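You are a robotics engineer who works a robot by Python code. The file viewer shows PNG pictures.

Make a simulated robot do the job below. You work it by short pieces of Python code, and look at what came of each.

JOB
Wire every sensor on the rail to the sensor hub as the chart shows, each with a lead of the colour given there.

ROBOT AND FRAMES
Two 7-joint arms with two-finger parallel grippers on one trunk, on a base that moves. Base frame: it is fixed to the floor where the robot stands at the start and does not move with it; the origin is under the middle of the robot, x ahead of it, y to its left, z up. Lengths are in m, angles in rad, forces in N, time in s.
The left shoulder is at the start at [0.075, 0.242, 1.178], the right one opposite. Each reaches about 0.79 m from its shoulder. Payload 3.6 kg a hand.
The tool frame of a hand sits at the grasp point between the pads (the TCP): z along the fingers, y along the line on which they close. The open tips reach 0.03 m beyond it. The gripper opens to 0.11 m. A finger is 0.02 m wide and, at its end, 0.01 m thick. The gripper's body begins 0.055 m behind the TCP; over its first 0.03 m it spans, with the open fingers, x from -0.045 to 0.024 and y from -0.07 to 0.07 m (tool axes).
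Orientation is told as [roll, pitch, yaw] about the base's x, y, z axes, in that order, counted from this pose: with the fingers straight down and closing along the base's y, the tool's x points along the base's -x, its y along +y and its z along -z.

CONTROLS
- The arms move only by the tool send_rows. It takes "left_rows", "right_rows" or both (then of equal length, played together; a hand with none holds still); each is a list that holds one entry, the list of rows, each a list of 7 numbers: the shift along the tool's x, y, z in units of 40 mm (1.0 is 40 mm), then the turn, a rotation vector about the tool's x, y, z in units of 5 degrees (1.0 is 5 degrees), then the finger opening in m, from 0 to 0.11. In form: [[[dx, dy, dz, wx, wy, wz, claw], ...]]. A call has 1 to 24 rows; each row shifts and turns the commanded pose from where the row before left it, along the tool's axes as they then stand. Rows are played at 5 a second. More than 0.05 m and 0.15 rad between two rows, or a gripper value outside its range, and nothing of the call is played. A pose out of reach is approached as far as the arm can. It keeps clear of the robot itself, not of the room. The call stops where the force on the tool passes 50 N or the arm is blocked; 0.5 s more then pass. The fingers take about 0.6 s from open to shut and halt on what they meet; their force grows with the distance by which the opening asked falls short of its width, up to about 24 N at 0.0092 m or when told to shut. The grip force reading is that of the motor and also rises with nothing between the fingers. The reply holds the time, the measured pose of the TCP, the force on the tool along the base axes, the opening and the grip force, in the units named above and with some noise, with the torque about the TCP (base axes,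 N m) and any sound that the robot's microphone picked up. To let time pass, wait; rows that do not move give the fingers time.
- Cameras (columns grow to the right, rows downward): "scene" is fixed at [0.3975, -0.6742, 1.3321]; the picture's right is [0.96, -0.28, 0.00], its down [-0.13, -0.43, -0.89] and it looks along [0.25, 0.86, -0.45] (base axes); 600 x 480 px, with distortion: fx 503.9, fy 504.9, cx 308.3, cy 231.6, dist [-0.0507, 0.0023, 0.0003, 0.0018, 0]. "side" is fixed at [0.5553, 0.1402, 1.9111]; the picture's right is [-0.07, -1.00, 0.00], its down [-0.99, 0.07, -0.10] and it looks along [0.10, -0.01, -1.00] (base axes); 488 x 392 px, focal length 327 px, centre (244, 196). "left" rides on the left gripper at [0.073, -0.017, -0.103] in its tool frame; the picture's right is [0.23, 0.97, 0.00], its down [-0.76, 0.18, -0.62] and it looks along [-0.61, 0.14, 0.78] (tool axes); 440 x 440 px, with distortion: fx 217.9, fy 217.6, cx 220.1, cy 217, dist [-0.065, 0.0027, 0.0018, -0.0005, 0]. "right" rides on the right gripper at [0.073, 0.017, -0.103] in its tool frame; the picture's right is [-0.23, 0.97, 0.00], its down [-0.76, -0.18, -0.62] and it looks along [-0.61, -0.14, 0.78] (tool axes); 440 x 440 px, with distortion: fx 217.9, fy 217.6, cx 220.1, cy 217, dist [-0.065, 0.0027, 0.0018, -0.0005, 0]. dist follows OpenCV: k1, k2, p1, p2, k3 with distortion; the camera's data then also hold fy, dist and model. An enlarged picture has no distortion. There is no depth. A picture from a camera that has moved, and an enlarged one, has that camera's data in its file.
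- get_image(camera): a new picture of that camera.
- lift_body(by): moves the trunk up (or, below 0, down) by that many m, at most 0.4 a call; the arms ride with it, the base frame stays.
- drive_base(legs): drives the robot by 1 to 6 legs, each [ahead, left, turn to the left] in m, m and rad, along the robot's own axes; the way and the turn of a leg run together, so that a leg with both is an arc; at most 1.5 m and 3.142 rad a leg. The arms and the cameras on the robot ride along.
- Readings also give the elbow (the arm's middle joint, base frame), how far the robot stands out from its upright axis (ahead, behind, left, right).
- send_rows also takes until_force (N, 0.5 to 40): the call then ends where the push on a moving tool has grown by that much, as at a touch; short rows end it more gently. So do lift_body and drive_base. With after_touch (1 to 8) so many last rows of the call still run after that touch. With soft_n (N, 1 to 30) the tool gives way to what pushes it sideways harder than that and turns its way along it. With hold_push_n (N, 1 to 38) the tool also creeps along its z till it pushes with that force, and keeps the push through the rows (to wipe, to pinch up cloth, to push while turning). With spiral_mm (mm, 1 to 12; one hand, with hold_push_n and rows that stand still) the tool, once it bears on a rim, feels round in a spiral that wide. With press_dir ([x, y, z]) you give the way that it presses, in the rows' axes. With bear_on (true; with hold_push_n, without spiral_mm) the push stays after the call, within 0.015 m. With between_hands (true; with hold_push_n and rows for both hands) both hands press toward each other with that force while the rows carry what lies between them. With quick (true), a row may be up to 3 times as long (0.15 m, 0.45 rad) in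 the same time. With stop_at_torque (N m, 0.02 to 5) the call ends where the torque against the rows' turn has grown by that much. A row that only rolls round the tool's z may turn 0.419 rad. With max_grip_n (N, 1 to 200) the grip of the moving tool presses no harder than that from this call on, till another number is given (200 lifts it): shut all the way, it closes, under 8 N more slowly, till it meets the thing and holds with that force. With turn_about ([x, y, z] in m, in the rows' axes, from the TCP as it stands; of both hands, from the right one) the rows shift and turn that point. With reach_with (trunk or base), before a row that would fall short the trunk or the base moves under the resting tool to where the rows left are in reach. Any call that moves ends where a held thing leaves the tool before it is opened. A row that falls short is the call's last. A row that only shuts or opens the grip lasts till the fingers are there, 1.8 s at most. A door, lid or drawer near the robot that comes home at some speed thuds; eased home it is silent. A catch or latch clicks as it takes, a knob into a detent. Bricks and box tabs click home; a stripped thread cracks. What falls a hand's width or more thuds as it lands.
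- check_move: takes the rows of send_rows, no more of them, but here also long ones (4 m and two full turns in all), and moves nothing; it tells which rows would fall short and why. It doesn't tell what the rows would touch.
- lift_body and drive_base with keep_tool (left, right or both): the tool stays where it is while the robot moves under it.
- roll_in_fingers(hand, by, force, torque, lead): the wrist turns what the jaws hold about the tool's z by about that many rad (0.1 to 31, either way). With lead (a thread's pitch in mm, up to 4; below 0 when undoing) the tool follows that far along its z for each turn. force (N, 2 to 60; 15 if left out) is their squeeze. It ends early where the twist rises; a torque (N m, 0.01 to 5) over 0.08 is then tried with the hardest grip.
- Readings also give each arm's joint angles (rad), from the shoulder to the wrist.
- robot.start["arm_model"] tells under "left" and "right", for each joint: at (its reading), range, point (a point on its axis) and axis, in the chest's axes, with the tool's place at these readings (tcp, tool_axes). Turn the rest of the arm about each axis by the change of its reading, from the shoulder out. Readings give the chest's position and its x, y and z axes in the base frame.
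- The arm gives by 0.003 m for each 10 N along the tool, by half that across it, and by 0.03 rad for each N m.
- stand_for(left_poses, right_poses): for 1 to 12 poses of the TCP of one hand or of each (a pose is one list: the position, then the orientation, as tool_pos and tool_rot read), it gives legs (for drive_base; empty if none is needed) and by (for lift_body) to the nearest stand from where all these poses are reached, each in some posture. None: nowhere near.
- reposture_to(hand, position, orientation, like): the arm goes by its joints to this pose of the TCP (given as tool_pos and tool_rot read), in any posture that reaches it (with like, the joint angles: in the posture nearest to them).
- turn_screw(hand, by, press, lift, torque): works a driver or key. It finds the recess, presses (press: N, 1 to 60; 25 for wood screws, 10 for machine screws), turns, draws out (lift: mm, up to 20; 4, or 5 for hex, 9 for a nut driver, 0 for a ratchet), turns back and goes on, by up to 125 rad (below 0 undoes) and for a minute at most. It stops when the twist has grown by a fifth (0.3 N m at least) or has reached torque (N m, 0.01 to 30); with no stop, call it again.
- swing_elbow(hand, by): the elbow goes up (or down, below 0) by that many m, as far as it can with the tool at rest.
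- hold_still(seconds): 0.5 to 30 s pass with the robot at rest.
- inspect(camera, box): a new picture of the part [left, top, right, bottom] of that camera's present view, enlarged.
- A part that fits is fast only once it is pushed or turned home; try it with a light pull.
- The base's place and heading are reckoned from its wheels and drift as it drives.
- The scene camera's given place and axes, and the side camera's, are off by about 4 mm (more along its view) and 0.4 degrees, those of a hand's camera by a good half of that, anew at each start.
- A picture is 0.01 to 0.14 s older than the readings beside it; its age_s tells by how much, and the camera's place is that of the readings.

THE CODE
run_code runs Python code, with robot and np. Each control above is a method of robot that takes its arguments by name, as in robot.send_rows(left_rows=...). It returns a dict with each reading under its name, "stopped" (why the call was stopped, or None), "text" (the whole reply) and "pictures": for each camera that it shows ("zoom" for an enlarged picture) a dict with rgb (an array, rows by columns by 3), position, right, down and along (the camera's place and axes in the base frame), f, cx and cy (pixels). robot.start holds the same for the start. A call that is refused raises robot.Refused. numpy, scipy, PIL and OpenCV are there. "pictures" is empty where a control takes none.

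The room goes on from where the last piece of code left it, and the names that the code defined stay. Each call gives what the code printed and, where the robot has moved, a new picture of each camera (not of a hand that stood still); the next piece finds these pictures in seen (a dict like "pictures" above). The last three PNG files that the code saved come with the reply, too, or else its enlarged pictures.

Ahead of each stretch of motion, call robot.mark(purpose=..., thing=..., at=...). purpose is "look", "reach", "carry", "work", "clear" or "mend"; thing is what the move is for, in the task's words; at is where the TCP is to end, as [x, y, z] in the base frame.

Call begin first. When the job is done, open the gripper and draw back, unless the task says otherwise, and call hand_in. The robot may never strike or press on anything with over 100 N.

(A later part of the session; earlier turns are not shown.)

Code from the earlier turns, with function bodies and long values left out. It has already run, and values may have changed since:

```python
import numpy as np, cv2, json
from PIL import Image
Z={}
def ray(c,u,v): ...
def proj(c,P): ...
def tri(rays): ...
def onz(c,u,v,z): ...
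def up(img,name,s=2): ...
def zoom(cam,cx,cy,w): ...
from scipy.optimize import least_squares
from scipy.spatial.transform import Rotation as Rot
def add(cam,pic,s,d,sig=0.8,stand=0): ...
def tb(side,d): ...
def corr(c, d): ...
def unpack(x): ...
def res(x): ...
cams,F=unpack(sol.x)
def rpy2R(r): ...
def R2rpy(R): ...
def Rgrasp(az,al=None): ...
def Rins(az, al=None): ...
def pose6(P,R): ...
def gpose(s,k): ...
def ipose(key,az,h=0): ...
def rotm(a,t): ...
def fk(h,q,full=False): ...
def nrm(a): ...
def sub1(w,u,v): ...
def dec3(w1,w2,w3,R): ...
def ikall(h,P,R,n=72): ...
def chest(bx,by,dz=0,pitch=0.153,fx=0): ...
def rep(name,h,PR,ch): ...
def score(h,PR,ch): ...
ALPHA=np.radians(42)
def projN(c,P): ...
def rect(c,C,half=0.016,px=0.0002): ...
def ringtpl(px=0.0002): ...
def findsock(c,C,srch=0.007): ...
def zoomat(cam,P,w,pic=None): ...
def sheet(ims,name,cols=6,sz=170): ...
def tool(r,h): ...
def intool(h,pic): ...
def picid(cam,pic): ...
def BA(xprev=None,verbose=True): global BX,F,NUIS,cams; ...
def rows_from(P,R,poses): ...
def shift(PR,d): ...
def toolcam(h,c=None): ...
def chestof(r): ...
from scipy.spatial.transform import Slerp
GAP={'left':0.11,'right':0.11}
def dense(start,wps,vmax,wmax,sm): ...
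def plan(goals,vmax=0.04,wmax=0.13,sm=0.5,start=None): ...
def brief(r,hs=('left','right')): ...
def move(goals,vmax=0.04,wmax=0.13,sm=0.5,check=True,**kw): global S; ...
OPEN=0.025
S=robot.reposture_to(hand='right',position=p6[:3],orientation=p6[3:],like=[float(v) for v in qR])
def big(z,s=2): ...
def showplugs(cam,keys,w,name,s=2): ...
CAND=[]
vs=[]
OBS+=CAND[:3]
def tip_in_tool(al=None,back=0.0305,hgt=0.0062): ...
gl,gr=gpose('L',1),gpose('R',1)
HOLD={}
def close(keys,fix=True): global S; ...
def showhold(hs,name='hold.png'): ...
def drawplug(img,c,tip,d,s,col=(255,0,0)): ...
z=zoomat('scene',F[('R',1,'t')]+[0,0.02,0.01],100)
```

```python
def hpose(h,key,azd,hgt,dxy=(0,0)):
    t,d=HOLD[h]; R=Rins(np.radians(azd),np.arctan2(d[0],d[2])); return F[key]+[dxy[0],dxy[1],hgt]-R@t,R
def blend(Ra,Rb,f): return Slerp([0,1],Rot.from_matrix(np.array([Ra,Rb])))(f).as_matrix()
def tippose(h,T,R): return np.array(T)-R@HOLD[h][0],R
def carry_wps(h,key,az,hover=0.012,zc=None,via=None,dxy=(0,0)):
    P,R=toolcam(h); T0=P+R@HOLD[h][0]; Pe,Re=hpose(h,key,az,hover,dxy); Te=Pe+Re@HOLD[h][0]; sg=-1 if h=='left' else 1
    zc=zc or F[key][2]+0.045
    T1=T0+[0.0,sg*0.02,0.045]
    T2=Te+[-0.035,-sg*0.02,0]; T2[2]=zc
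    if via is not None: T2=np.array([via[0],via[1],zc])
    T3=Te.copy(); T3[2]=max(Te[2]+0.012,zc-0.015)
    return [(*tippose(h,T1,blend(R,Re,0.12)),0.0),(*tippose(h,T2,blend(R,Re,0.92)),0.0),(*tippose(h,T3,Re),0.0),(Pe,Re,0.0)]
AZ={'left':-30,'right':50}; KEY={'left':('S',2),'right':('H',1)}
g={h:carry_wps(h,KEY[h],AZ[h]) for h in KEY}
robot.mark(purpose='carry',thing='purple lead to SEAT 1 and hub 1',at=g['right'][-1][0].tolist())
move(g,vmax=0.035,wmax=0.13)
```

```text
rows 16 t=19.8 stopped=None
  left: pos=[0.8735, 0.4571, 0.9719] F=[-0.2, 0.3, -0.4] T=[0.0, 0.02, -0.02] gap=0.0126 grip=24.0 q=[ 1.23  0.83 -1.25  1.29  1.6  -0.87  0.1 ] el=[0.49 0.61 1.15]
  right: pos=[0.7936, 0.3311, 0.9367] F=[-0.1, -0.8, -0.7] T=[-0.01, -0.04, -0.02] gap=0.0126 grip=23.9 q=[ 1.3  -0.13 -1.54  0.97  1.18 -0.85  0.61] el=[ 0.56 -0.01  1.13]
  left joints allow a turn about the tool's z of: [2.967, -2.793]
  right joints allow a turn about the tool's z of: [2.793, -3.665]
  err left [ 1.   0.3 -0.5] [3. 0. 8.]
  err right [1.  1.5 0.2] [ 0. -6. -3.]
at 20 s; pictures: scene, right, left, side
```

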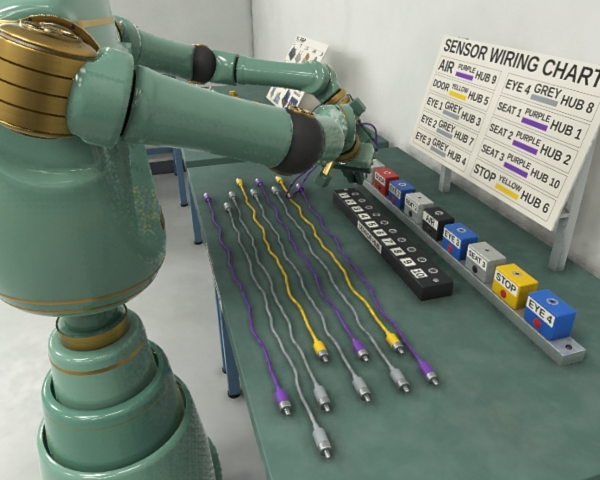

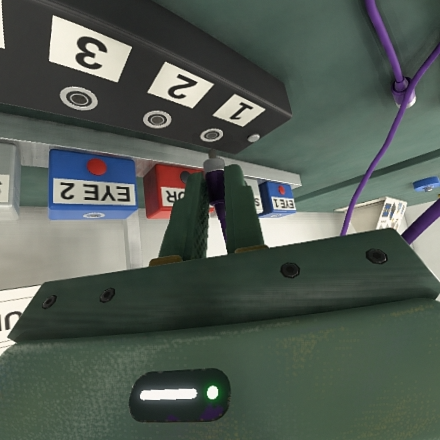

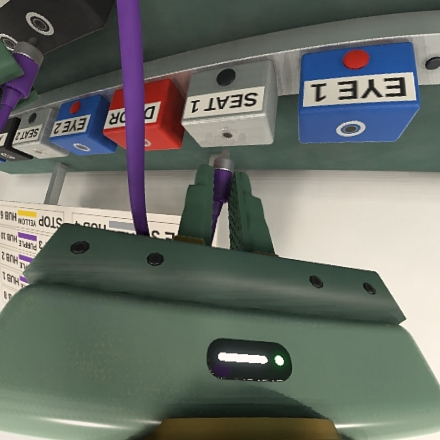

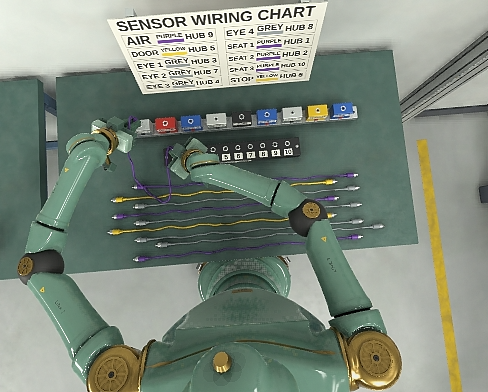

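```python
def drawsock(img,c,C,s,col=(0,255,0)):
    for r in(0.003,0.0082):
        pts=np.array([projN(c,C+[r*np.cos(t),r*np.sin(t),0])*s*16-8 for t in np.linspace(0,2*np.pi,40)]).astype(np.int32)
        cv2.polylines(img,[pts],False,col,1,cv2.LINE_AA,4)
def showins(hs,name='ins.png'):
    ims=[]
    for h in hs:
        z=zoom(h,224 if h=='left' else 214,155,74); img=big(z,1.5)
        drawplug(img,corr(intool(h,z),cams[h]),*HOLD[h],1.5); drawsock(img,corr(z,cams[h]),F[KEY[h]],1.5); ims.append(img); Z['ins'+h]=z
        P,R=toolcam(h,z); T=P+R@HOLD[h][0]; Q,uv,mx,_=findsock(corr(z,cams[h]),F[KEY[h]])
        print(h,'tip-socket',((T-F[KEY[h]])*1000).round(1),'tilt',((R@HOLD[h][1])[:2]*1000).round(0),'seen socket-model',((Q-F[KEY[h]])*1000).round(1),round(mx,2))
    Image.fromarray(np.hstack(ims)).save(name)
showins(['left','right'])
z=zoom('side',160,160,130); up(z['rgb'],'sd.png',2)
z=zoom('scene',335,160,140); up(z['rgb'],'sc.png',1.6)
CAND=[]
for cam,groups in {'right':[[('H',1),('H',2),('H',3)],[('S',4)]],'left':[[('S',1)],[('S',2)],[('S',4),('S',5)]]}.items():
    for g in groups:
        z=zoomat(cam,np.mean([F[k] for k in g],0),200 if len(g)>2 else 100,seen[cam]); c=corr(z,cams[cam])
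        for k in g:
            Q,uv,mx,vis=findsock(c,F[k]); CAND.append((cam,z,k,uv[0],uv[1],0.7,1)); print(cam,k,((Q-F[k])*1000).round(1),round(mx,2))
```

```text
left tip-socket [ 1.1  0.5 11.5] tilt [-1.  3.] seen socket-model [0.7 0.3 0. ] 0.89
right tip-socket [ 1.3  1.5 12.3] tilt [6. 0.] seen socket-model [1.9 3.9 0. ] 0.73
right ('H', 1) [1.9 3.9 0. ] 0.72
right ('H', 2) [1.9 3.  0. ] 0.71
right ('H', 3) [1.8 1.9 0. ] 0.71
right ('S', 4) [7.2 3.6 0. ] 0.39
left ('S', 1) [0.6 0.2 0. ] 0.85
left ('S', 2) [0.7 0.3 0. ] 0.89
left ('S', 4) [0.1 0.8 0. ] 0.83
left ('S', 5) [0.1 0.8 0. ] 0.65
at 20 s; pictures: ins.png, sd.png, sc.png
```

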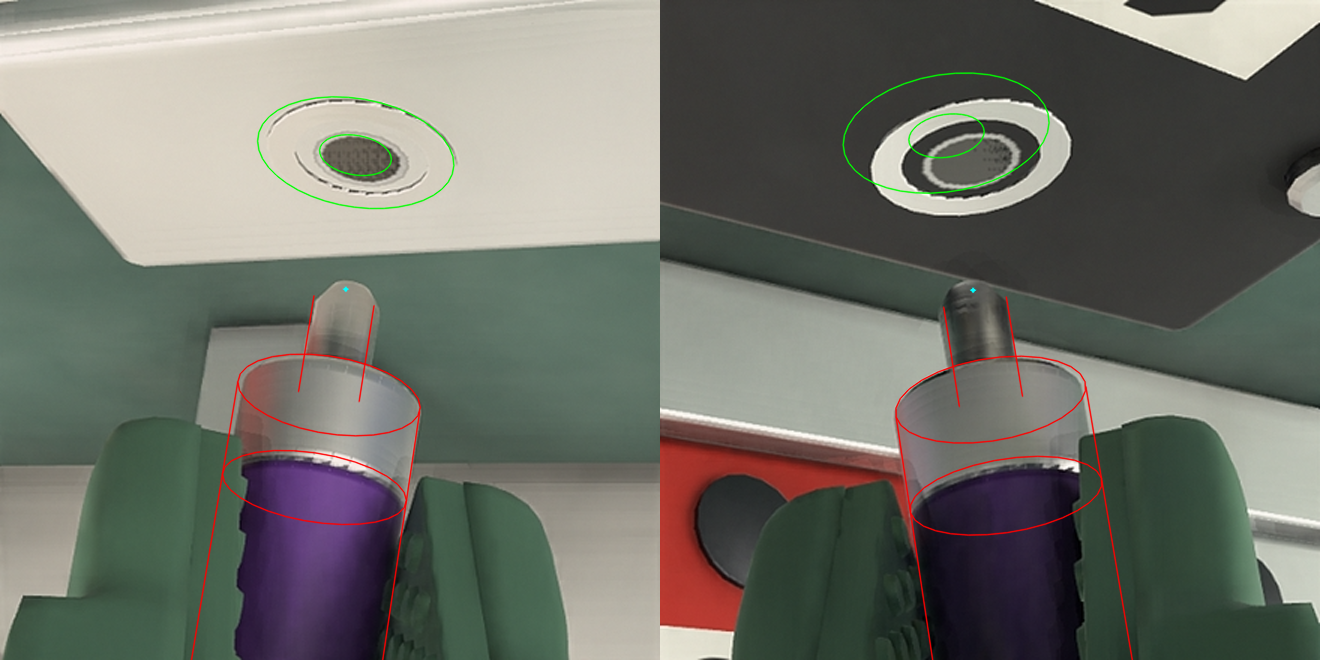

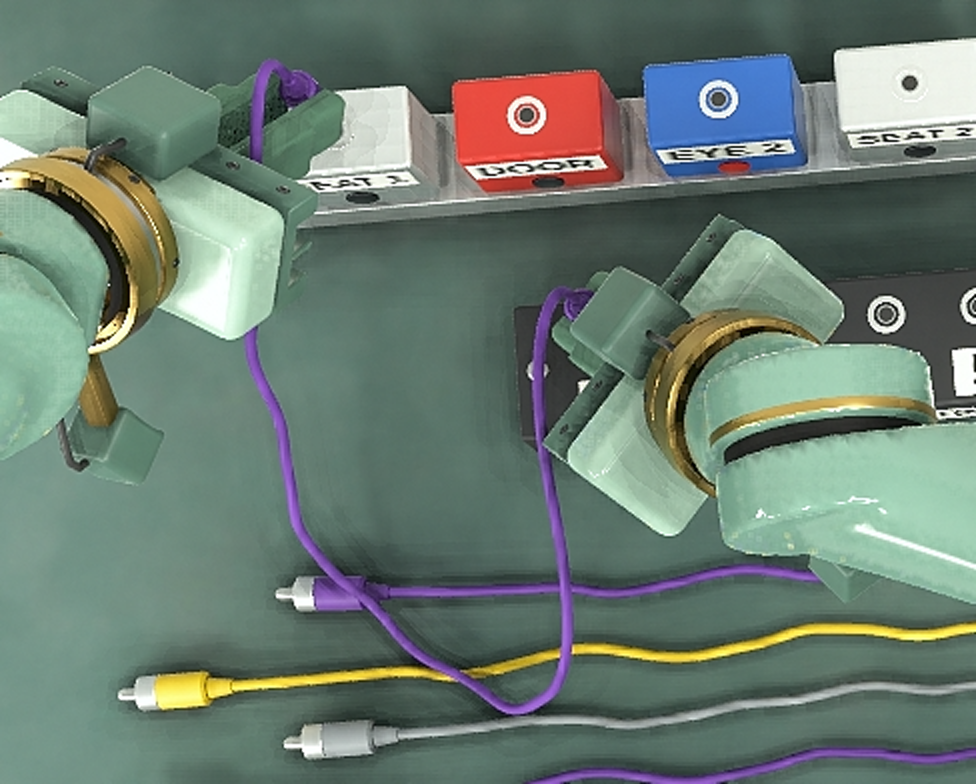

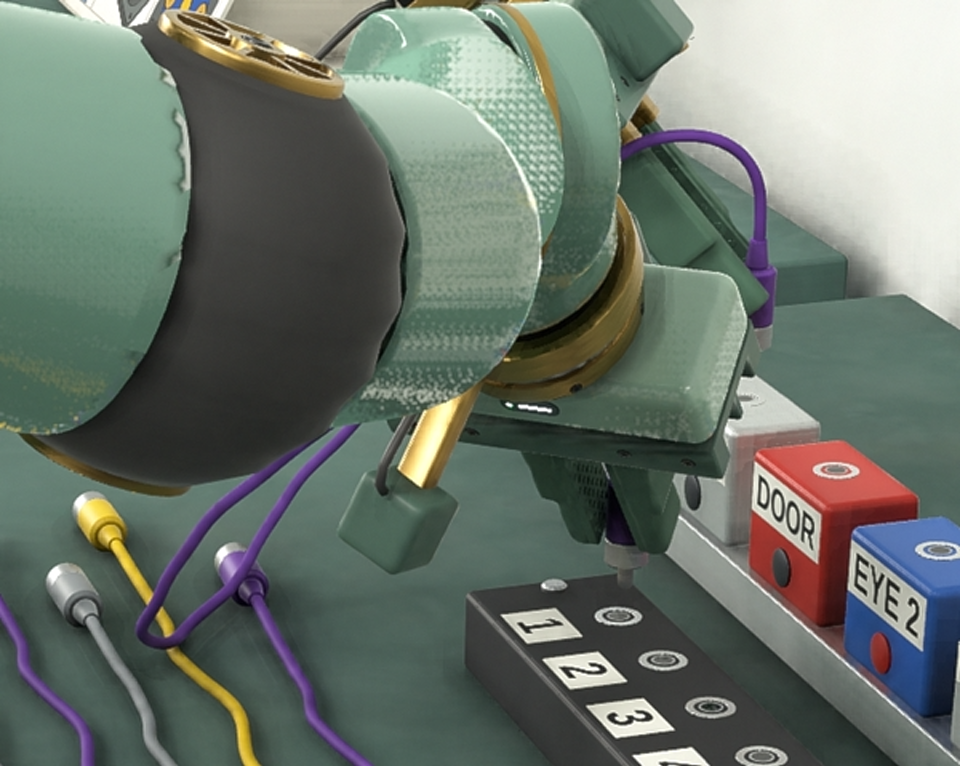

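```python
def ringtemplates(px=0.0002):
    r=ringtpl(px)
    a=np.where(r<0.0031,0.25,np.where(r<0.0038,0.7,np.where(r<0.0056,0.1,np.where(r<0.0081,1,0.1))))
    b=np.where(r<0.0031,0.1,np.where(r<0.0056,0.85,np.where(r<0.0081,1,0.85)))
    return [cv2.GaussianBlur(t.astype(np.float32),(0,0),1.5) for t in(a,b)]
TPL=ringtemplates()
def findsock(c,C,srch=0.007):
    px=0.0002; img,P=rect(c,C,0.0098+srch,px); g=cv2.GaussianBlur(img.astype(np.float32).min(2),(0,0),1.0); best=None
    for T in TPL:
        m=cv2.matchTemplate(g,T,cv2.TM_CCOEFF_NORMED); _,mx,_,(j,i)=cv2.minMaxLoc(m)
        if best is None or mx>best[0]: best=(mx,i,j,m)
    mx,i,j,m=best; di=dj=0
    if 0<i<m.shape[0]-1 and 0<j<m.shape[1]-1:
        di=0.5*(m[i-1,j]-m[i+1,j])/(m[i-1,j]-2*m[i,j]+m[i+1,j]); dj=0.5*(m[i,j-1]-m[i,j+1])/(m[i,j-1]-2*m[i,j]+m[i,j+1])
    n=TPL[0].shape[0]//2; Q=P[i+n,j+n]+np.array([-di*px,-dj*px,0])
    vis=img.copy(); cv2.circle(vis,(int((j+n+dj)*16),int((i+n+di)*16)),int(0.0081/px*16),(255,0,0),1,cv2.LINE_AA,4)
    return Q,projN(c,Q),mx,vis
USED=set()
def local(h,key,prior=np.zeros(3),verbose=True,thr=0.72):
    # returns the offset (true - read) of the hand, at the pin, from the sockets it sees
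    pic=robot.get_image(camera=h)['pictures'][h]; c0=corr(pic,cams[h]); obs=[]; vs=[]
    for k in [k for k in F if k[0] in 'HS' and k not in USED]:
        d=F[k]-c0['position']
        if d@c0['along']<0.05 or np.linalg.norm(d)>0.33 or -d[2]/np.linalg.norm(d)<0.12: continue
        if np.degrees(np.arccos(nrm(d)@c0['along']))>55: continue
        u,v=projN(c0,F[k])
        if not(12<u<428 and 10<v<235): continue
        z=zoom(h,u,v,74); c=corr(z,cams[h]); c['position']=c['position']+prior
        Q,uv,mx,vis=findsock(c,F[k],0.009)
        if mx>thr: obs.append((k,z,uv,mx)); vs.append(vis)
    P,R=toolcam(h,pic); T=P+R@HOLD[h][0]
    def res(x):
        r=[]; Rr=Rot.from_rotvec(x[3:]).as_matrix()
        for k,z,uv,mx in obs:
            r+=list((projN(corr(z,cams[h]),Rr.T@(F[k]-x[:3]-T)+T)-uv)/(0.6 if k==key else 1.0))
        return np.r_[r,(x[:3]-prior)/0.0012,x[3:]/0.003]
    so=least_squares(res,np.r_[prior,0,0,0],x_scale=0.001,loss='soft_l1',f_scale=2); sg=np.sqrt(np.diag(np.linalg.inv(so.jac.T@so.jac)))
    if verbose: print(h,[(k,round(m,2)) for k,_,_,m in obs],'\n   off',(so.x*1000).round(1),'+-',(sg[:3]*1000).round(1),'res',np.abs(so.fun[:-6]).max().round(1) if obs else None,'true tip-socket',((T+so.x[:3]-F[key])*1000).round(1))
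    return so.x[:3]
OFF={h:local(h,KEY[h]) for h in KEY}
ims=[]
for h in KEY:
    P,R=toolcam(h); T=P+R@HOLD[h][0]+OFF[h]
    z=zoomat('scene',T,50); c=corr(z,cams['scene']); off=BX[94:97]; Rz=Rot.from_euler('z',off[2]).as_matrix(); c0=np.array([0.22,0.16,0])
    c['position']=Rz.T@(c['position']-c0-[off[0],off[1],0])+c0
    for k in('right','down','along'): c[k]=Rz.T@c[k]
    img=big(z,1); drawplug(img,c,T,R@HOLD[h][1],1); drawsock(img,c,F[KEY[h]],1); ims.append(img)
Image.fromarray(np.hstack(ims)).save('sc.png')
def fixedcam(name,z):
    c=corr(z,cams[name]); off=BX[94:97]; Rz=Rot.from_euler('z',off[2]).as_matrix(); c0=np.array([0.22,0.16,0])
    c['position']=Rz.T@(c['position']-c0-[off[0],off[1],0])+c0
    for k in('right','down','along'): c[k]=Rz.T@c[k]
    return c
```

```text
left [(('H', 1), 0.97), (('S', 1), 0.97), (('S', 2), 0.91), (('S', 4), 0.94)] 
   off [-0.7 -0.3  0.  -0.4  0.3  1.6] +- [0.2 0.1 0.1] res 0.9 true tip-socket [ 0.4  0.3 11.5]
right [(('H', 1), 0.96), (('H', 2), 0.96), (('H', 3), 0.95), (('S', 4), 0.82)] 
   off [ 0.7 -1.6 -2.1  0.2  2.7 -0.4] +- [0.1 0.1 0.1] res 0.5 true tip-socket [ 2.1 -0.1 10.2]
at 20 s; pictures: sc.png
```

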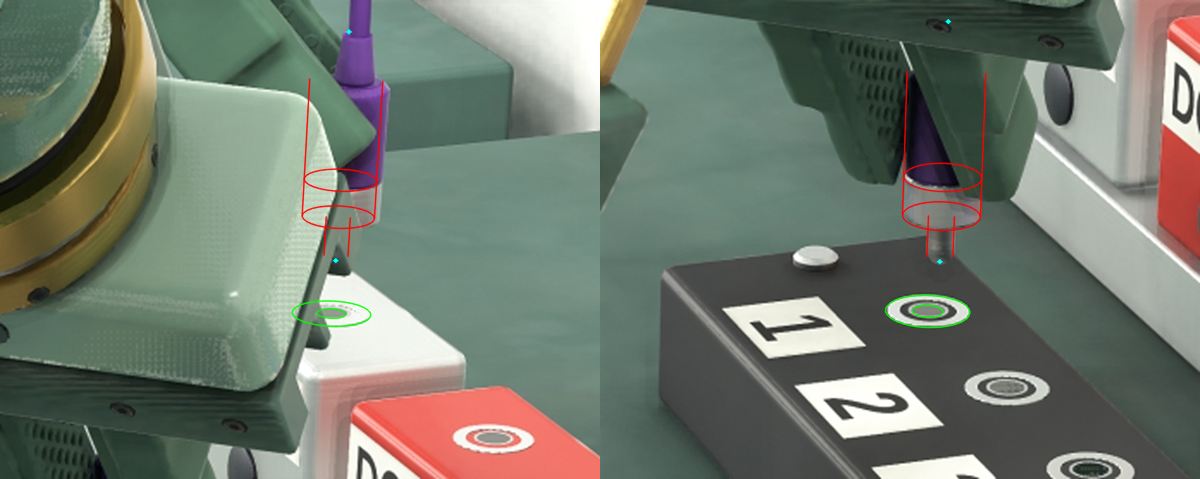

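```python
def uvec(h): d=HOLD[h][1]; return np.array([d[2],0,-d[0]])
HOLD['left'][0]=HOLD['left'][0]-0.0014*uvec('left')
def truetip(h):
    P,R=toolcam(h); return P+R@HOLD[h][0]+OFF[h]
def lower(hs,hgt=0.002):
    move({h:[(*shift(hpose(h,KEY[h],AZ[h],hgt),-OFF[h]),0.0)] for h in hs},vmax=0.008,check=False)
    for h in hs: print('  ',h,'tip-socket',((truetip(h)-F[KEY[h]])*1000).round(1))
def press(h,n=18,sp=4,k=3):
    global S
    S=robot.send_rows(**{h+'_rows':[[[0,0,0,0,0,0,0.0]]*k]},hold_push_n=n,spiral_mm=sp,press_dir=[float(v) for v in HOLD[h][1]]); brief(S,(h,))
    print('  ',h,'tip-socket',((truetip(h)-F[KEY[h]])*1000).round(1))
robot.mark(purpose='work',thing='press purple plug into hub 1',at=hpose('right',KEY['right'],AZ['right'],-0.0095)[0].tolist())
lower(['left','right'])
press('right')
showins(['left','right'])
z=zoomat('scene',F[('H',1)]+[0,0,0.01],60); up(z['rgb'],'sc.png',1.3)
```

```text
rows 2 t=21.3 stopped=None
  left: pos=[0.8735, 0.4573, 0.9637] F=[-0.3, -0.2, -1.1] T=[-0.01, -0.03, -0.02] gap=0.0126 grip=24.5 q=[ 1.21  0.82 -1.24  1.28  1.61 -0.86  0.07] el=[0.49 0.61 1.15]
  right: pos=[0.7904, 0.3296, 0.9295] F=[-0.7, 0.0, -0.4] T=[0.03, -0.04, -0.02] gap=0.0126 grip=23.6 q=[ 1.29 -0.13 -1.54  0.96  1.18 -0.84  0.59] el=[ 0.56 -0.01  1.13]
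  left joints allow a turn about the tool's z of: [2.967, -2.967]
  right joints allow a turn about the tool's z of: [2.793, -3.665]
  err left [-0.3 -0.8  0.7] [ 3.  1. -3.]
  err right [ 0.4 -1.1 -0.3] [1. 2. 3.]
   left tip-socket [-0.4 -0.8  2.6]
   right tip-socket [ 0.3 -0.9  1.7]
t=25.2 stopped=stopped in row 3 (right hand): it sank and bears again, or is held from two sides; the commanded pose is now the measured one
  right: pos=[0.7913, 0.3278, 0.9151] F=[-0.6, 0.9, 0.4] T=[0.01, 0.05, 0.04] gap=0.0126 grip=24.3 q=[ 1.25 -0.13 -1.55  0.96  1.1  -0.77  0.6 ] el=[ 0.56 -0.01  1.12]
  right joints allow a turn about the tool's z of: [2.793, -4.014]
  the right tool went since the first touch: [-0.0001, -0.0006, -0.0071]
  heard: snap
  stopped in row 3 (right hand): it sank and bears again, or is held from two sides; the commanded pose is now the measured one
   right tip-socket [  1.5  -0.4 -10.3]
left tip-socket [0.4 0.7 4.9] tilt [-0.  4.] seen socket-model [ 4.5 -0.8  0. ] 0.8
right tip-socket [ 0.8  1.1 -8.2] tilt [24. 30.] seen socket-model [2.6 2.4 0. ] 0.37
at 25 s; pictures: scene, right, left, side, ins.png, sc.png
```

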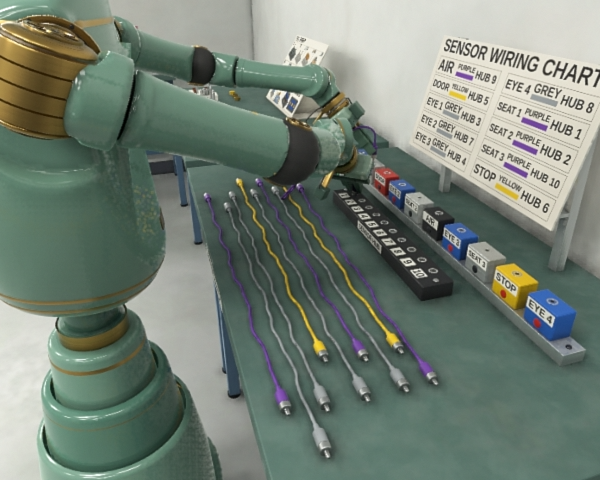

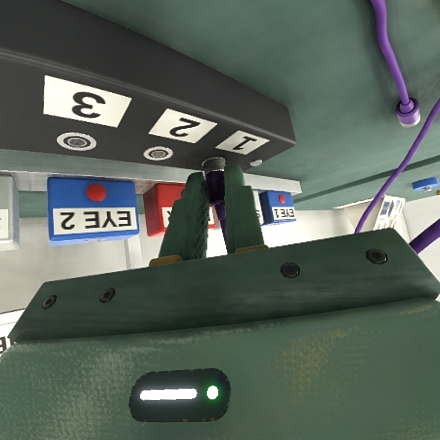

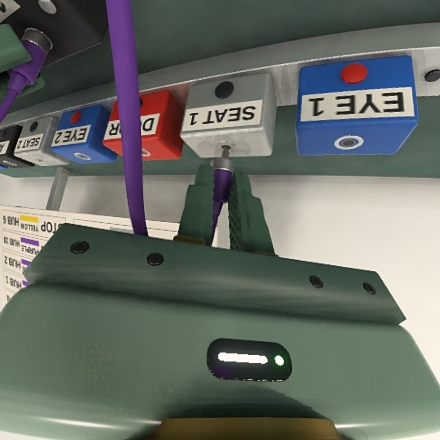

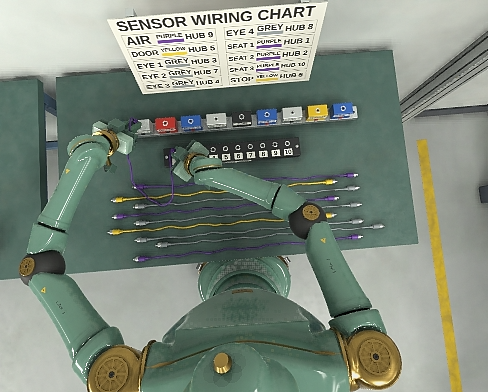

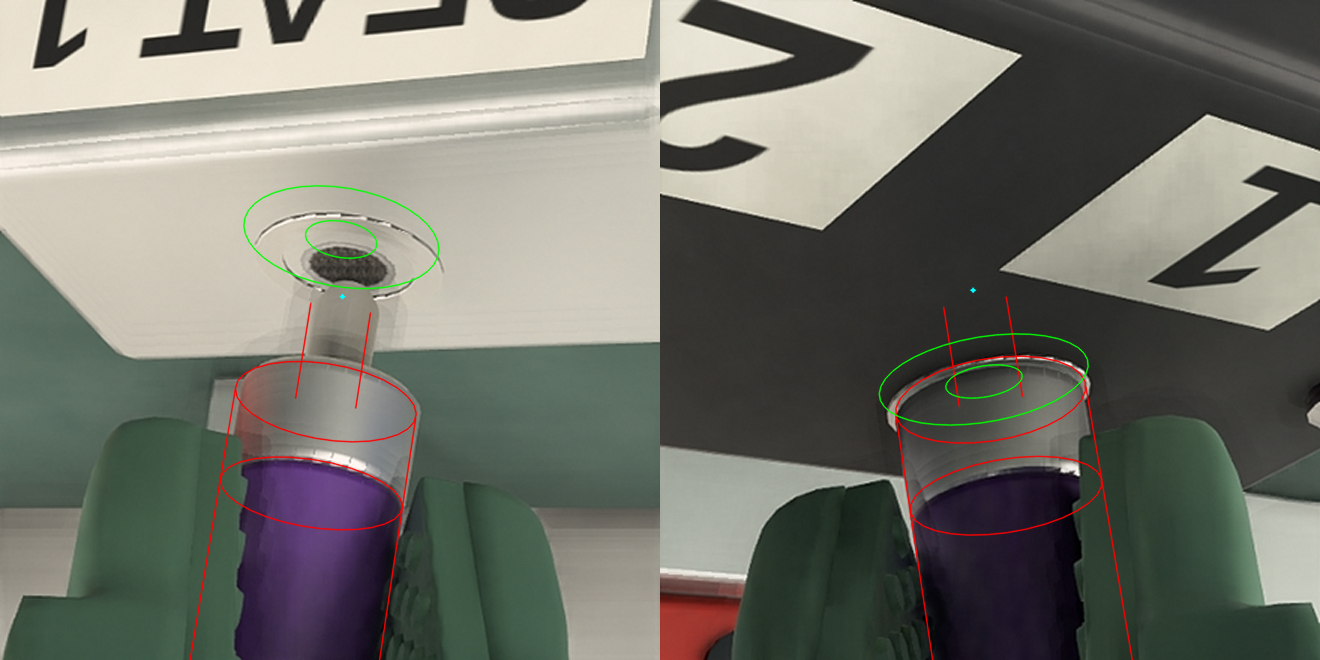

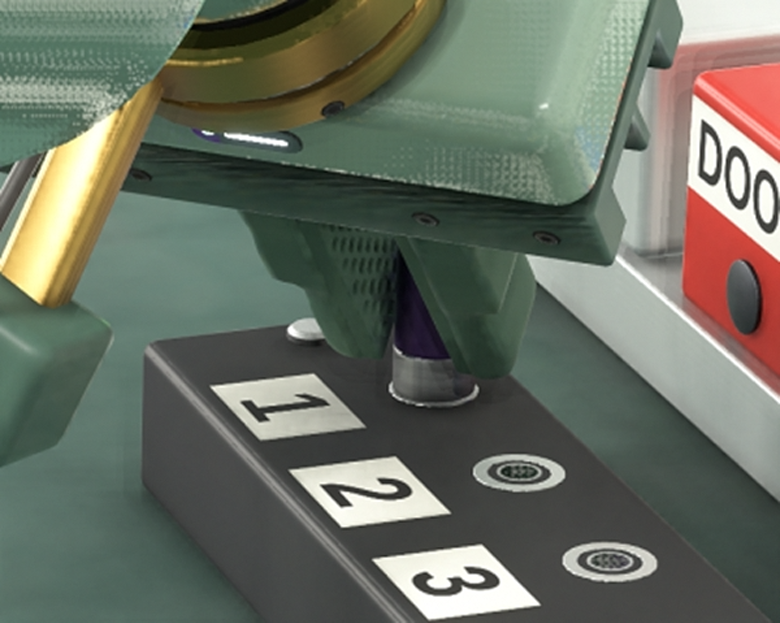

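```python
USED.add(('H',1))
OFF['left']=local('left',KEY['left'],OFF['left'],thr=0.85)
e=truetip('left')-F[KEY['left']]
if np.linalg.norm(e[:2])<1.5e-3:
    robot.mark(purpose='work',thing='press purple plug into SEAT 1',at=hpose('left',KEY['left'],AZ['left'],-0.0095)[0].tolist())
    press('left',16)
    showins(['left'])
```

```text
left [(('S', 1), 0.96), (('S', 4), 0.93)] 
   off [-1.3 -0.4 -1.7 -0.5  0.   0.4] +- [0.4 0.1 0.2] res 0.1 true tip-socket [-0.9  0.3  3.3]
t=28.7 stopped=stopped in row 3 (left hand): it sank and bears again, or is held from two sides; the commanded pose is now the measured one
  left: pos=[0.8716, 0.4574, 0.9526] F=[-1.9, 0.2, 0.2] T=[0.01, 0.07, -0.05] gap=0.0126 grip=23.4 q=[ 1.16  0.83 -1.22  1.27  1.61 -0.78 -0.01] el=[0.48 0.61 1.13]
  left joints allow a turn about the tool's z of: [2.967, -2.967]
  the left tool went since the first touch: [-0.0007, 0.0008, -0.0076]
  heard: snap
  stopped in row 3 (left hand): it sank and bears again, or is held from two sides; the commanded pose is now the measured one
   left tip-socket [-0.  -0.2 -9.3]
left tip-socket [ 1.3  0.2 -7.7] tilt [ 35. -27.] seen socket-model [-3.2  1.5  0. ] 0.41
at 29 s; pictures: scene, left, side, ins.png
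```

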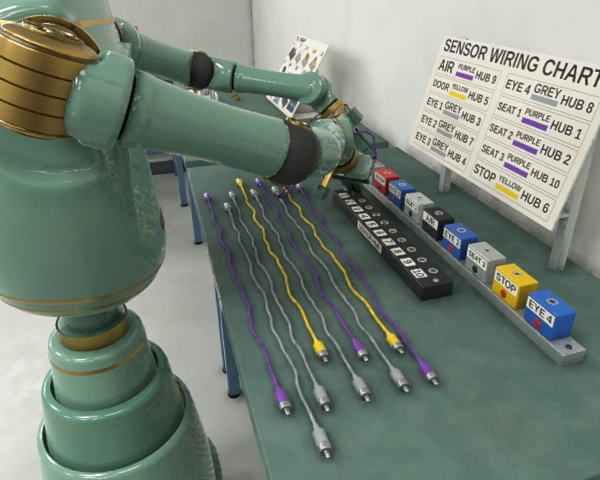

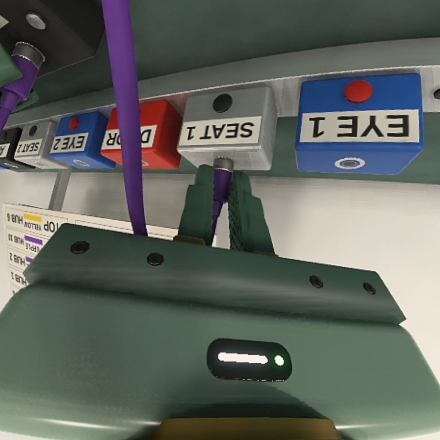

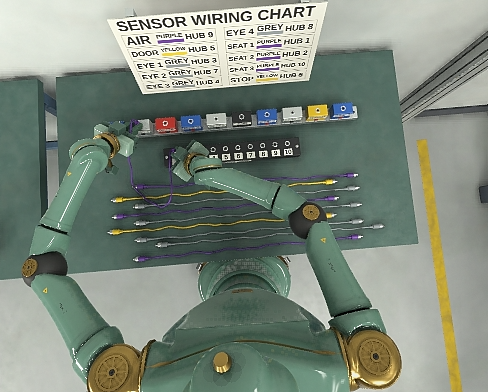

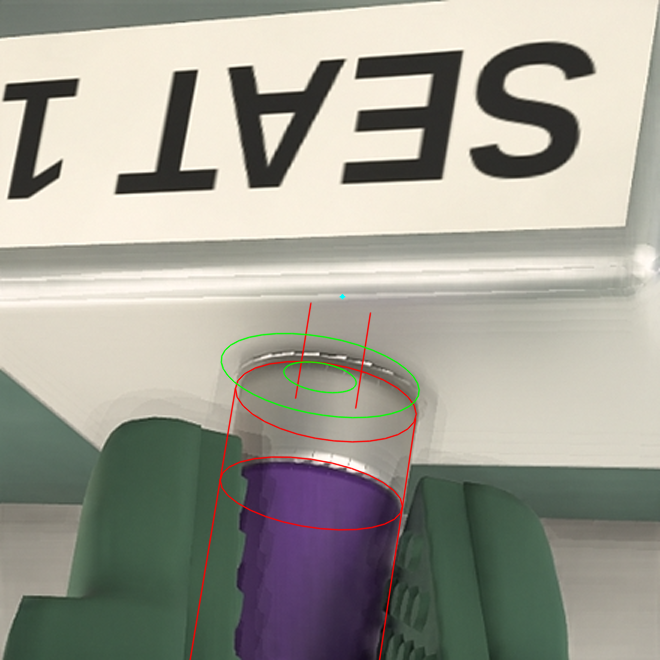

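```python
USED.add(('S',2))
def tug(hs,d=0.002):
    global S
    rows={}; b={}
    for h in hs:
        P,R=toolcam(h); b[h]=P; rows[h+'_rows']=[[list(map(float,R.T@np.array([0,0,d])/0.04))+[0,0,0,0.0],[0]*7,[0]*7]]
    S=robot.send_rows(**rows); brief(S,tuple(hs))
    for h in hs: print('  rose',h,((toolcam(h)[0]-b[h])*1000).round(1))
robot.mark(purpose='work',thing='light pull on the plugs in SEAT 1 and hub 1',at=S['left_tool_pos'])
tug(['left','right'])
showins(['left','right'])
z=zoom('side',160,165,130); up(z['rgb'],'sd.png',2)
```

```text
t=29.5 stopped=None
  left: pos=[0.8718, 0.4575, 0.9527] F=[-2.8, -0.8, -0.6] T=[0.01, 0.13, -0.04] gap=0.0126 grip=24.4 q=[ 1.16  0.82 -1.22  1.26  1.62 -0.79 -0.01] el=[0.48 0.61 1.13]
  right: pos=[0.7914, 0.3279, 0.9152] F=[-3.1, -0.3, -1.2] T=[-0.03, 0.11, 0.04] gap=0.0126 grip=24.0 q=[ 1.25 -0.13 -1.55  0.95  1.11 -0.77  0.59] el=[ 0.56 -0.01  1.12]
  left joints allow a turn about the tool's z of: [2.967, -2.967]
  right joints allow a turn about the tool's z of: [2.793, -4.014]
  rose left [-0.9 -1.3 -0.9]
  rose right [-0.5  0.4  0.3]
left tip-socket [ 0.1 -1.  -8.7] tilt [ 29. -26.] seen socket-model [-6.6  1.5  0. ] 0.4
right tip-socket [ 0.1  1.6 -7.9] tilt [20. 29.] seen socket-model [2.4 3.3 0. ] 0.36
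at 30 s; pictures: scene, side, ins.png, sd.png
```

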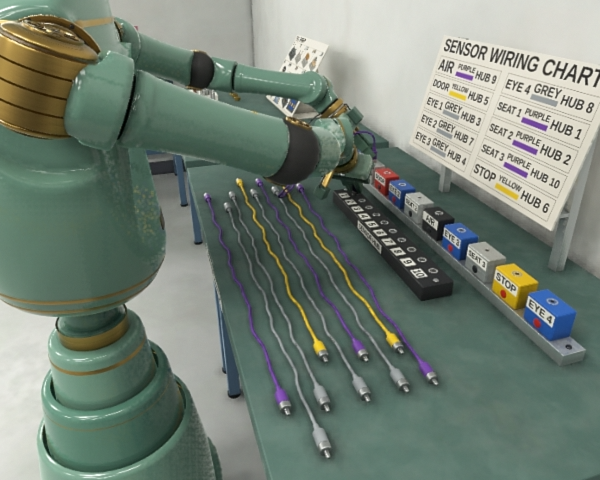

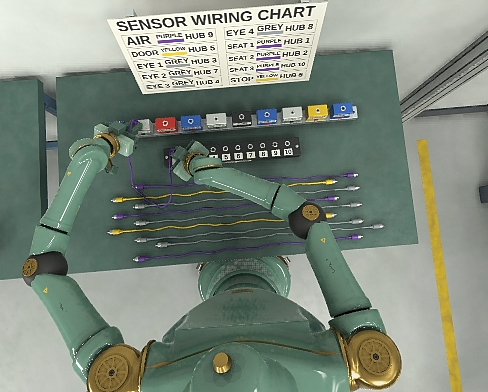

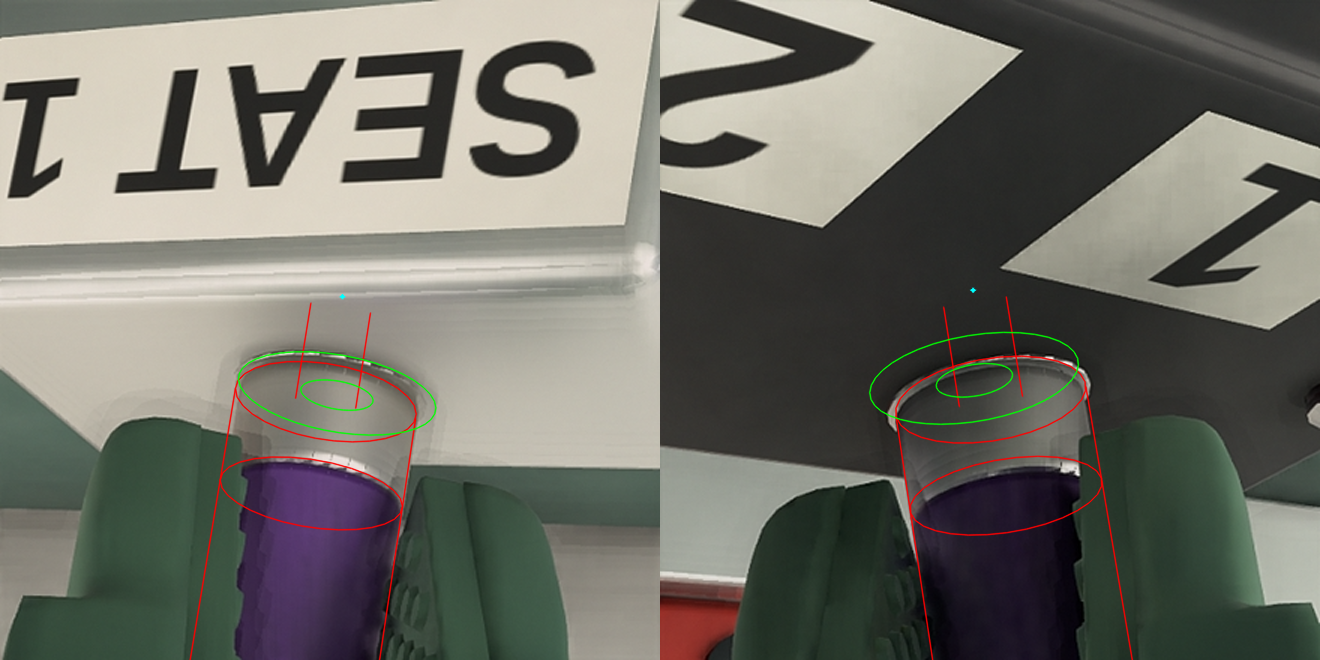

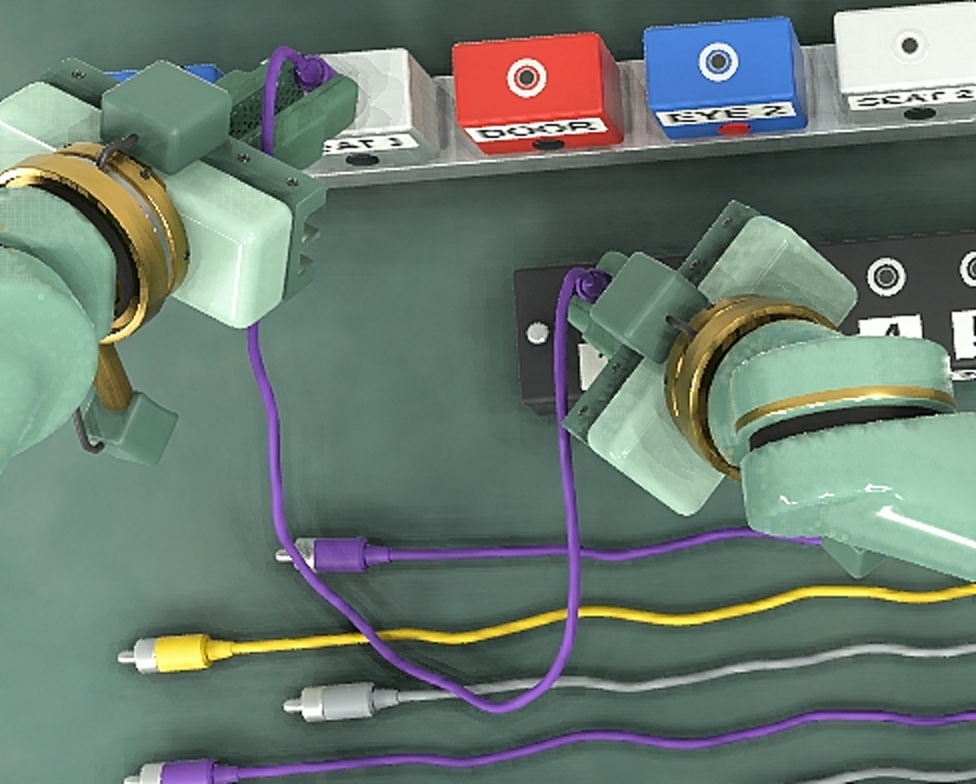

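```python
def toolnow(h):
    P1,R1=tool(S,h); P2,R2=toolcam(h); return 0.8*P1+0.2*P2,blend(R1,R2,0.3)
def plan(goals,vmax=0.04,wmax=0.13,sm=0.5,start=None):
    D={}; st={}
    for h,w in goals.items():
        st[h]=(start or {}).get(h) or toolnow(h); D[h]=dense((*st[h],GAP[h]),w,vmax,wmax,sm)
    T=max(d[0][-1] for d in D.values()); N=int(np.ceil(T+(1.4 if T>2 else 0.6)))
    v=np.ones(N)
    if N>=4: v[0]=0.55; v[-1]=0.35; v[-2]=0.75
    elif N>=2: v[-1]=0.6
    u=np.cumsum(v)/v.sum(); out={}
    for h,(s,X,C) in D.items():
        poses=[]
        for t in u*s[-1]:
            x=np.array([np.interp(t,s,X[:,k]) for k in range(7)]); poses.append((x[:3],Rot.from_quat(x[3:]).as_matrix(),float(np.clip(np.interp(t,s,C),0,0.11))))
        out[h]=rows_from(*st[h],poses)
    return out
def move(goals,vmax=0.04,wmax=0.13,sm=0.5,check=True,start=None,release=(),dry=False,**kw):
    global S
    for h in release: GAP[h]=0.022
    rows=plan(goals,vmax,wmax,sm,start)
    if release:
        for h in rows: rows[h]=[[0,0,0,0,0,0,float(GAP[h])]]+rows[h]
    N=len(next(iter(rows.values())))
    if check:
        if N<=24: cr=rows
        else:
            cr={}
            for h,r in rows.items():
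                P,R=np.zeros(3),np.eye(3); ps=[]
                for x in r: P=P+R@np.array(x[:3])*0.04; R=R@Rot.from_rotvec(np.array(x[3:6])*np.radians(5)).as_matrix(); ps.append((P,R,x[6]))
                cr[h]=rows_from(np.zeros(3),np.eye(3),ps[(N+1)%2::2])
        c=robot.check_move(**{h+'_rows':[r] for h,r in cr.items()})['text']
        if 'every row is in reach' not in c or dry:
            for h in release: GAP[h]=0.0
            if dry: print(N,c); return
            raise RuntimeError(c)
    cuts=[0,N] if N<=24 else [0,N//2,N]
    for a,b in zip(cuts[:-1],cuts[1:]):
        S=robot.send_rows(**{h+'_rows':[r[a:b]] for h,r in rows.items()},**kw)
        if S['stopped']: break
    for h,w in goals.items(): GAP[h]=w[-1][2]
    print('rows',N,end=' '); brief(S,tuple(goals))
    for h,w in goals.items():
        P,R=tool(S,h); print('  err',h,((P-w[-1][0])*1000).round(1),(Rot.from_matrix(R@w[-1][1].T).as_rotvec()*1000).round(0),'cam',((toolcam(h)[0]-w[-1][0])*1000).round(1))
    return S
def brief(r,hs=('left','right')):
    t=f"t={r['clock']} stopped={r['stopped']}"
    for h in hs: t+=f"\n  {h}: pos={r[h+'_tool_pos']} F={r[h+'_wrist_force']} T={r[h+'_wrist_torque']} gap={r[h+'_finger_gap']} grip={r[h+'_grasp_force']} q={np.round(r[h+'_joint angles'],2)} el={np.round(r[h+'_elbow'],2)}"
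    std=('clock','left_','right_','trunk','robot x','stands','chest','left joints','right joints','stopped in')
    print('\n  '.join([t]+[l for l in r['text'].split('\n') if not l.startswith(std)]))
def away(h,d=0.06):
    P,R=toolnow(h); return P-d*R[:,2],R
gr=gpose('R',2); gl=gpose('L',2)
aR=away('right',0.055); aL=away('left',0.075)
g={'right':[(*aR,0.022),(np.array([0.71,0.12,1.0]),blend(aR[1],gr[1],0.35),OPEN),(*shift(gr,[0,0.015,0.06]),OPEN),(*shift(gr,[0,0.003,0.02]),OPEN)],
   'left':[(*aL,0.022),(np.array([0.76,0.49,1.05]),blend(aL[1],gl[1],0.3),OPEN),(np.array([0.705,0.40,1.03]),gl[1],OPEN)]}
robot.mark(purpose='clear',thing='purple lead in SEAT 1 and hub 1; on to the second purple lead',at=g['right'][-1][0].tolist())
move(g,release=('left','right'))
z=zoom('side',160,175,140); up(z['rgb'],'sd.png',2)
z=zoom('scene',325,165,140); up(z['rgb'],'sc.png',1.6)
```

```text
rows 19 t=34.0 stopped=None
  right: pos=[0.6984, -0.1907, 0.8978] F=[0.1, 0.6, -0.5] T=[0.03, 0.0, 0.01] gap=0.0247 grip=0.1 q=[ 1.56  0.58 -2.13  1.54  1.8  -2.1   0.28] el=[ 0.55 -0.23  1.2 ]
  left: pos=[0.706, 0.3993, 1.0293] F=[0.3, 0.2, -0.9] T=[0.01, 0.01, -0.03] gap=0.0256 grip=0.1 q=[ 1.82  0.37 -2.05  1.62  2.36 -2.49  0.59] el=[0.57 0.49 1.27]
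  err right [ 0.1  1.2 -0.2] [ 3. -2.  0.] cam [-2.1  1.9  0. ]
  err left [ 1.  -0.7 -0.7] [ 2. -9. -3.] cam [2.5 0.1 0.4]
at 34 s; pictures: scene, right, left, side, sd.png, sc.png
```

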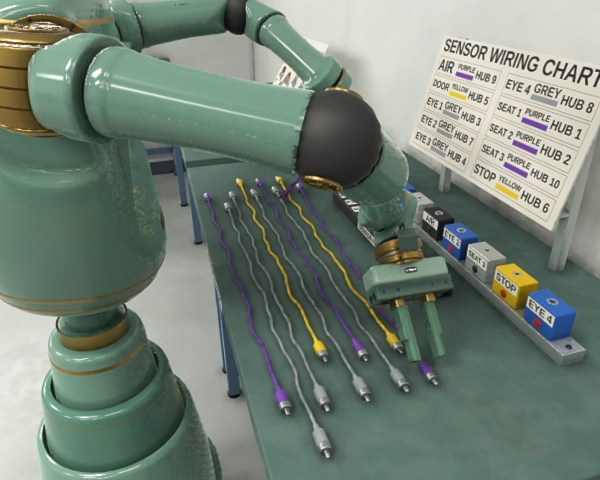

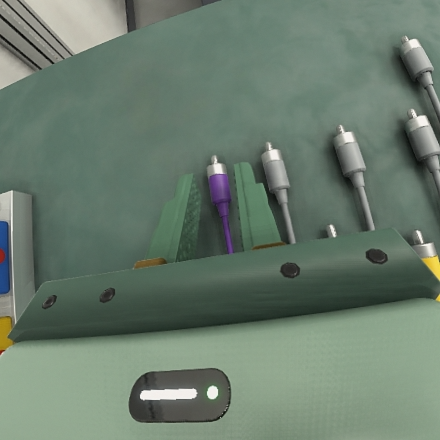

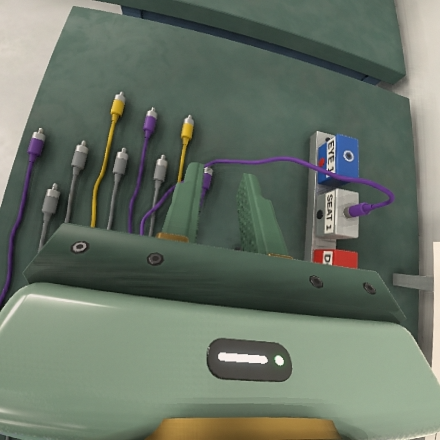

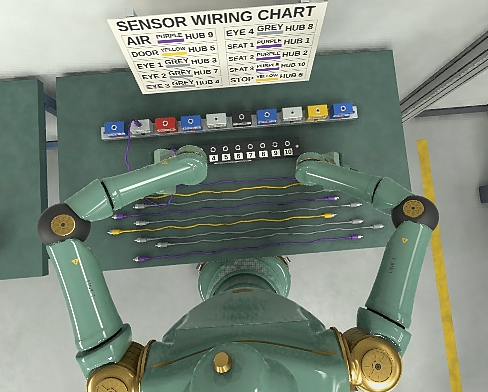

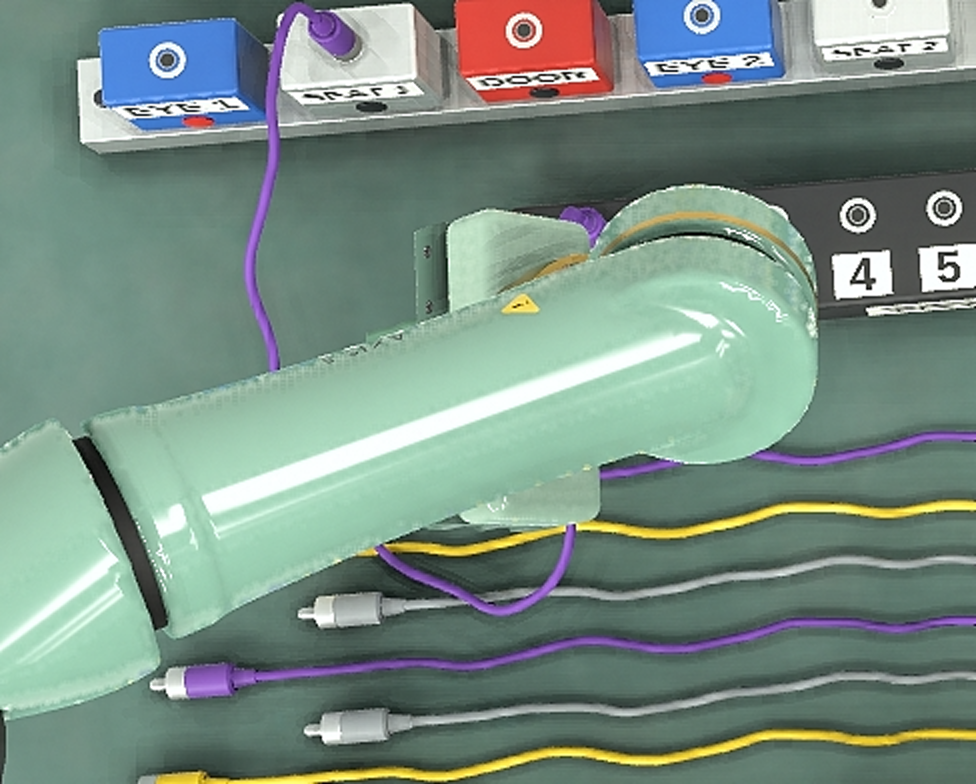

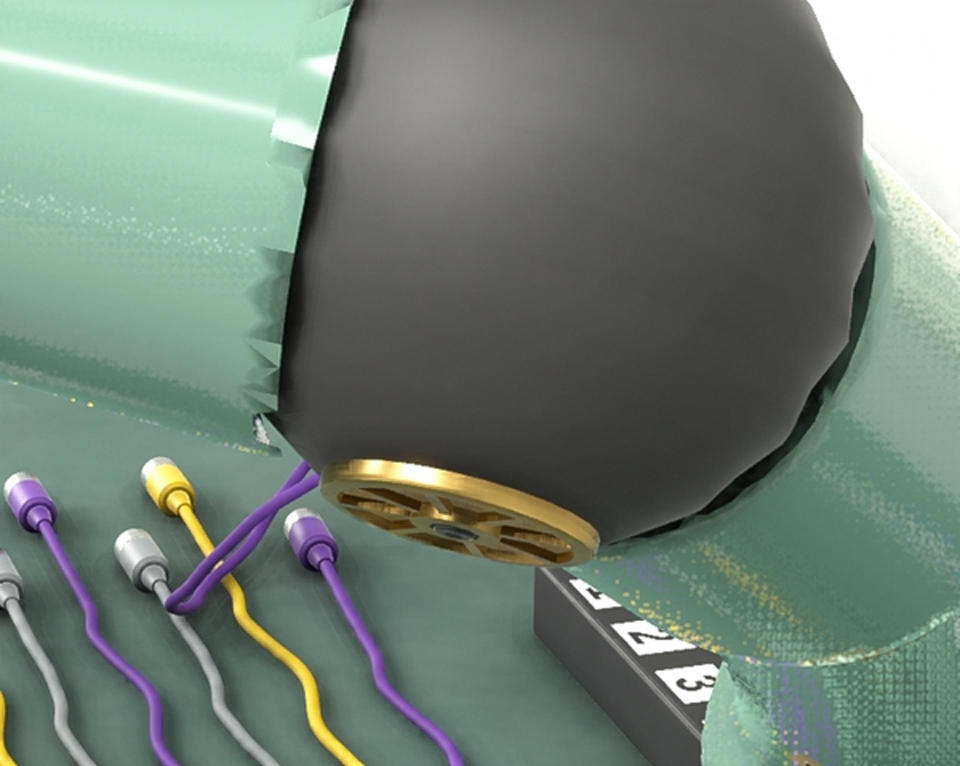

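```python
def close(keys,force=None):
    global S
    S=robot.send_rows(**{h+'_rows':[[[0,0,0,0,0,0,0.0]]] for h in keys}); brief(S,tuple(keys))
    for h,k in keys.items():
        GAP[h]=0.0; P,R=tool(S,h); P=(P+np.array(PREV[h+'_tool_pos']))/2
        t=R.T@(F[(*k,'t')]-P); d=R.T@nrm(F[(*k,'t')]-F[(*k,'b')])
        print(h,'tip in tool',t,'dir',d); t[1]=0; d[1]=0; HOLD[h]=[t,nrm(d)]
def grasp(keys,dx={}):
    global PREV
    move({h:[(*shift(gpose(*k),[dx.get(h,0),0,-0.0003]),OPEN)] for h,k in keys.items()},vmax=0.012,check=False)
    PREV=S
    if S['stopped'] or any(S[h+'_wrist_force'][2]>6 for h in keys): print('CONTACT'); return False
    close(keys); return True
robot.mark(purpose='reach',thing='second purple lead, right plug',at=gpose('R',2)[0].tolist())
ok=grasp({'right':('R',2)})
showhold(['right'])
if ok and 0.011<S['right_finger_gap']<0.015:
    P,R=toolnow('right'); Pl,Rl=toolnow('left')
    robot.mark(purpose='carry',thing='second purple lead, out from under the first loop',at=(P+[0,-0.195,0.03]).tolist())
    move({'right':[(P+[0,-0.025,0.02],R,0.0),(P+[0.0,-0.195,0.03],R,0.0)],'left':[(np.array([0.705,0.30,1.0]),Rl,OPEN),(np.array([0.705,0.26,0.96]),Rl,OPEN)]},vmax=0.03)
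```

```text
rows 3 t=34.9 stopped=None
  right: pos=[0.6982, -0.1951, 0.8791] F=[0.0, -0.5, 0.4] T=[0.04, 0.01, -0.03] gap=0.0247 grip=0.1 q=[ 1.51  0.57 -2.12  1.48  1.74 -2.05  0.24] el=[ 0.55 -0.23  1.18]
  err right [-0.1 -0.2  1.4] [ 2. -3. -0.] cam [-0.8  0.   0.1]
t=35.5 stopped=None
  right: pos=[0.6985, -0.1951, 0.8787] F=[-1.1, -0.7, -0.4] T=[0.0, 0.0, 0.02] gap=0.0128 grip=23.7 q=[ 1.51  0.57 -2.12  1.48  1.74 -2.05  0.24] el=[ 0.55 -0.23  1.18]
right tip in tool [0.0147 0.     0.0484] dir [ 0.6704 -0.0008  0.742 ]
rows 9 t=37.9 stopped=None
  right: pos=[0.6981, -0.3895, 0.9082] F=[-0.9, 0.7, 0.3] T=[0.01, 0.01, 0.0] gap=0.0128 grip=24.0 q=[ 1.53  0.97 -2.05  1.4   1.4  -1.76 -0.29] el=[ 0.47 -0.33  1.2 ]
  left: pos=[0.7042, 0.2614, 0.9617] F=[-0.2, -0.3, -0.1] T=[0.01, 0.02, -0.03] gap=0.0256 grip=0.1 q=[ 1.64 -0.08 -2.08  1.17  2.39 -2.42  0.59] el=[0.59 0.35 1.22]
  err right [-0.3  0.5 -0.2] [ 0. -0. -1.] cam [0.6 1.8 0.1]
  err left [-0.8  1.4  1.7] [1. 1. 2.] cam [0.7 0.8 2.3]
at 38 s; pictures: scene, right, left, side, hold.png
```

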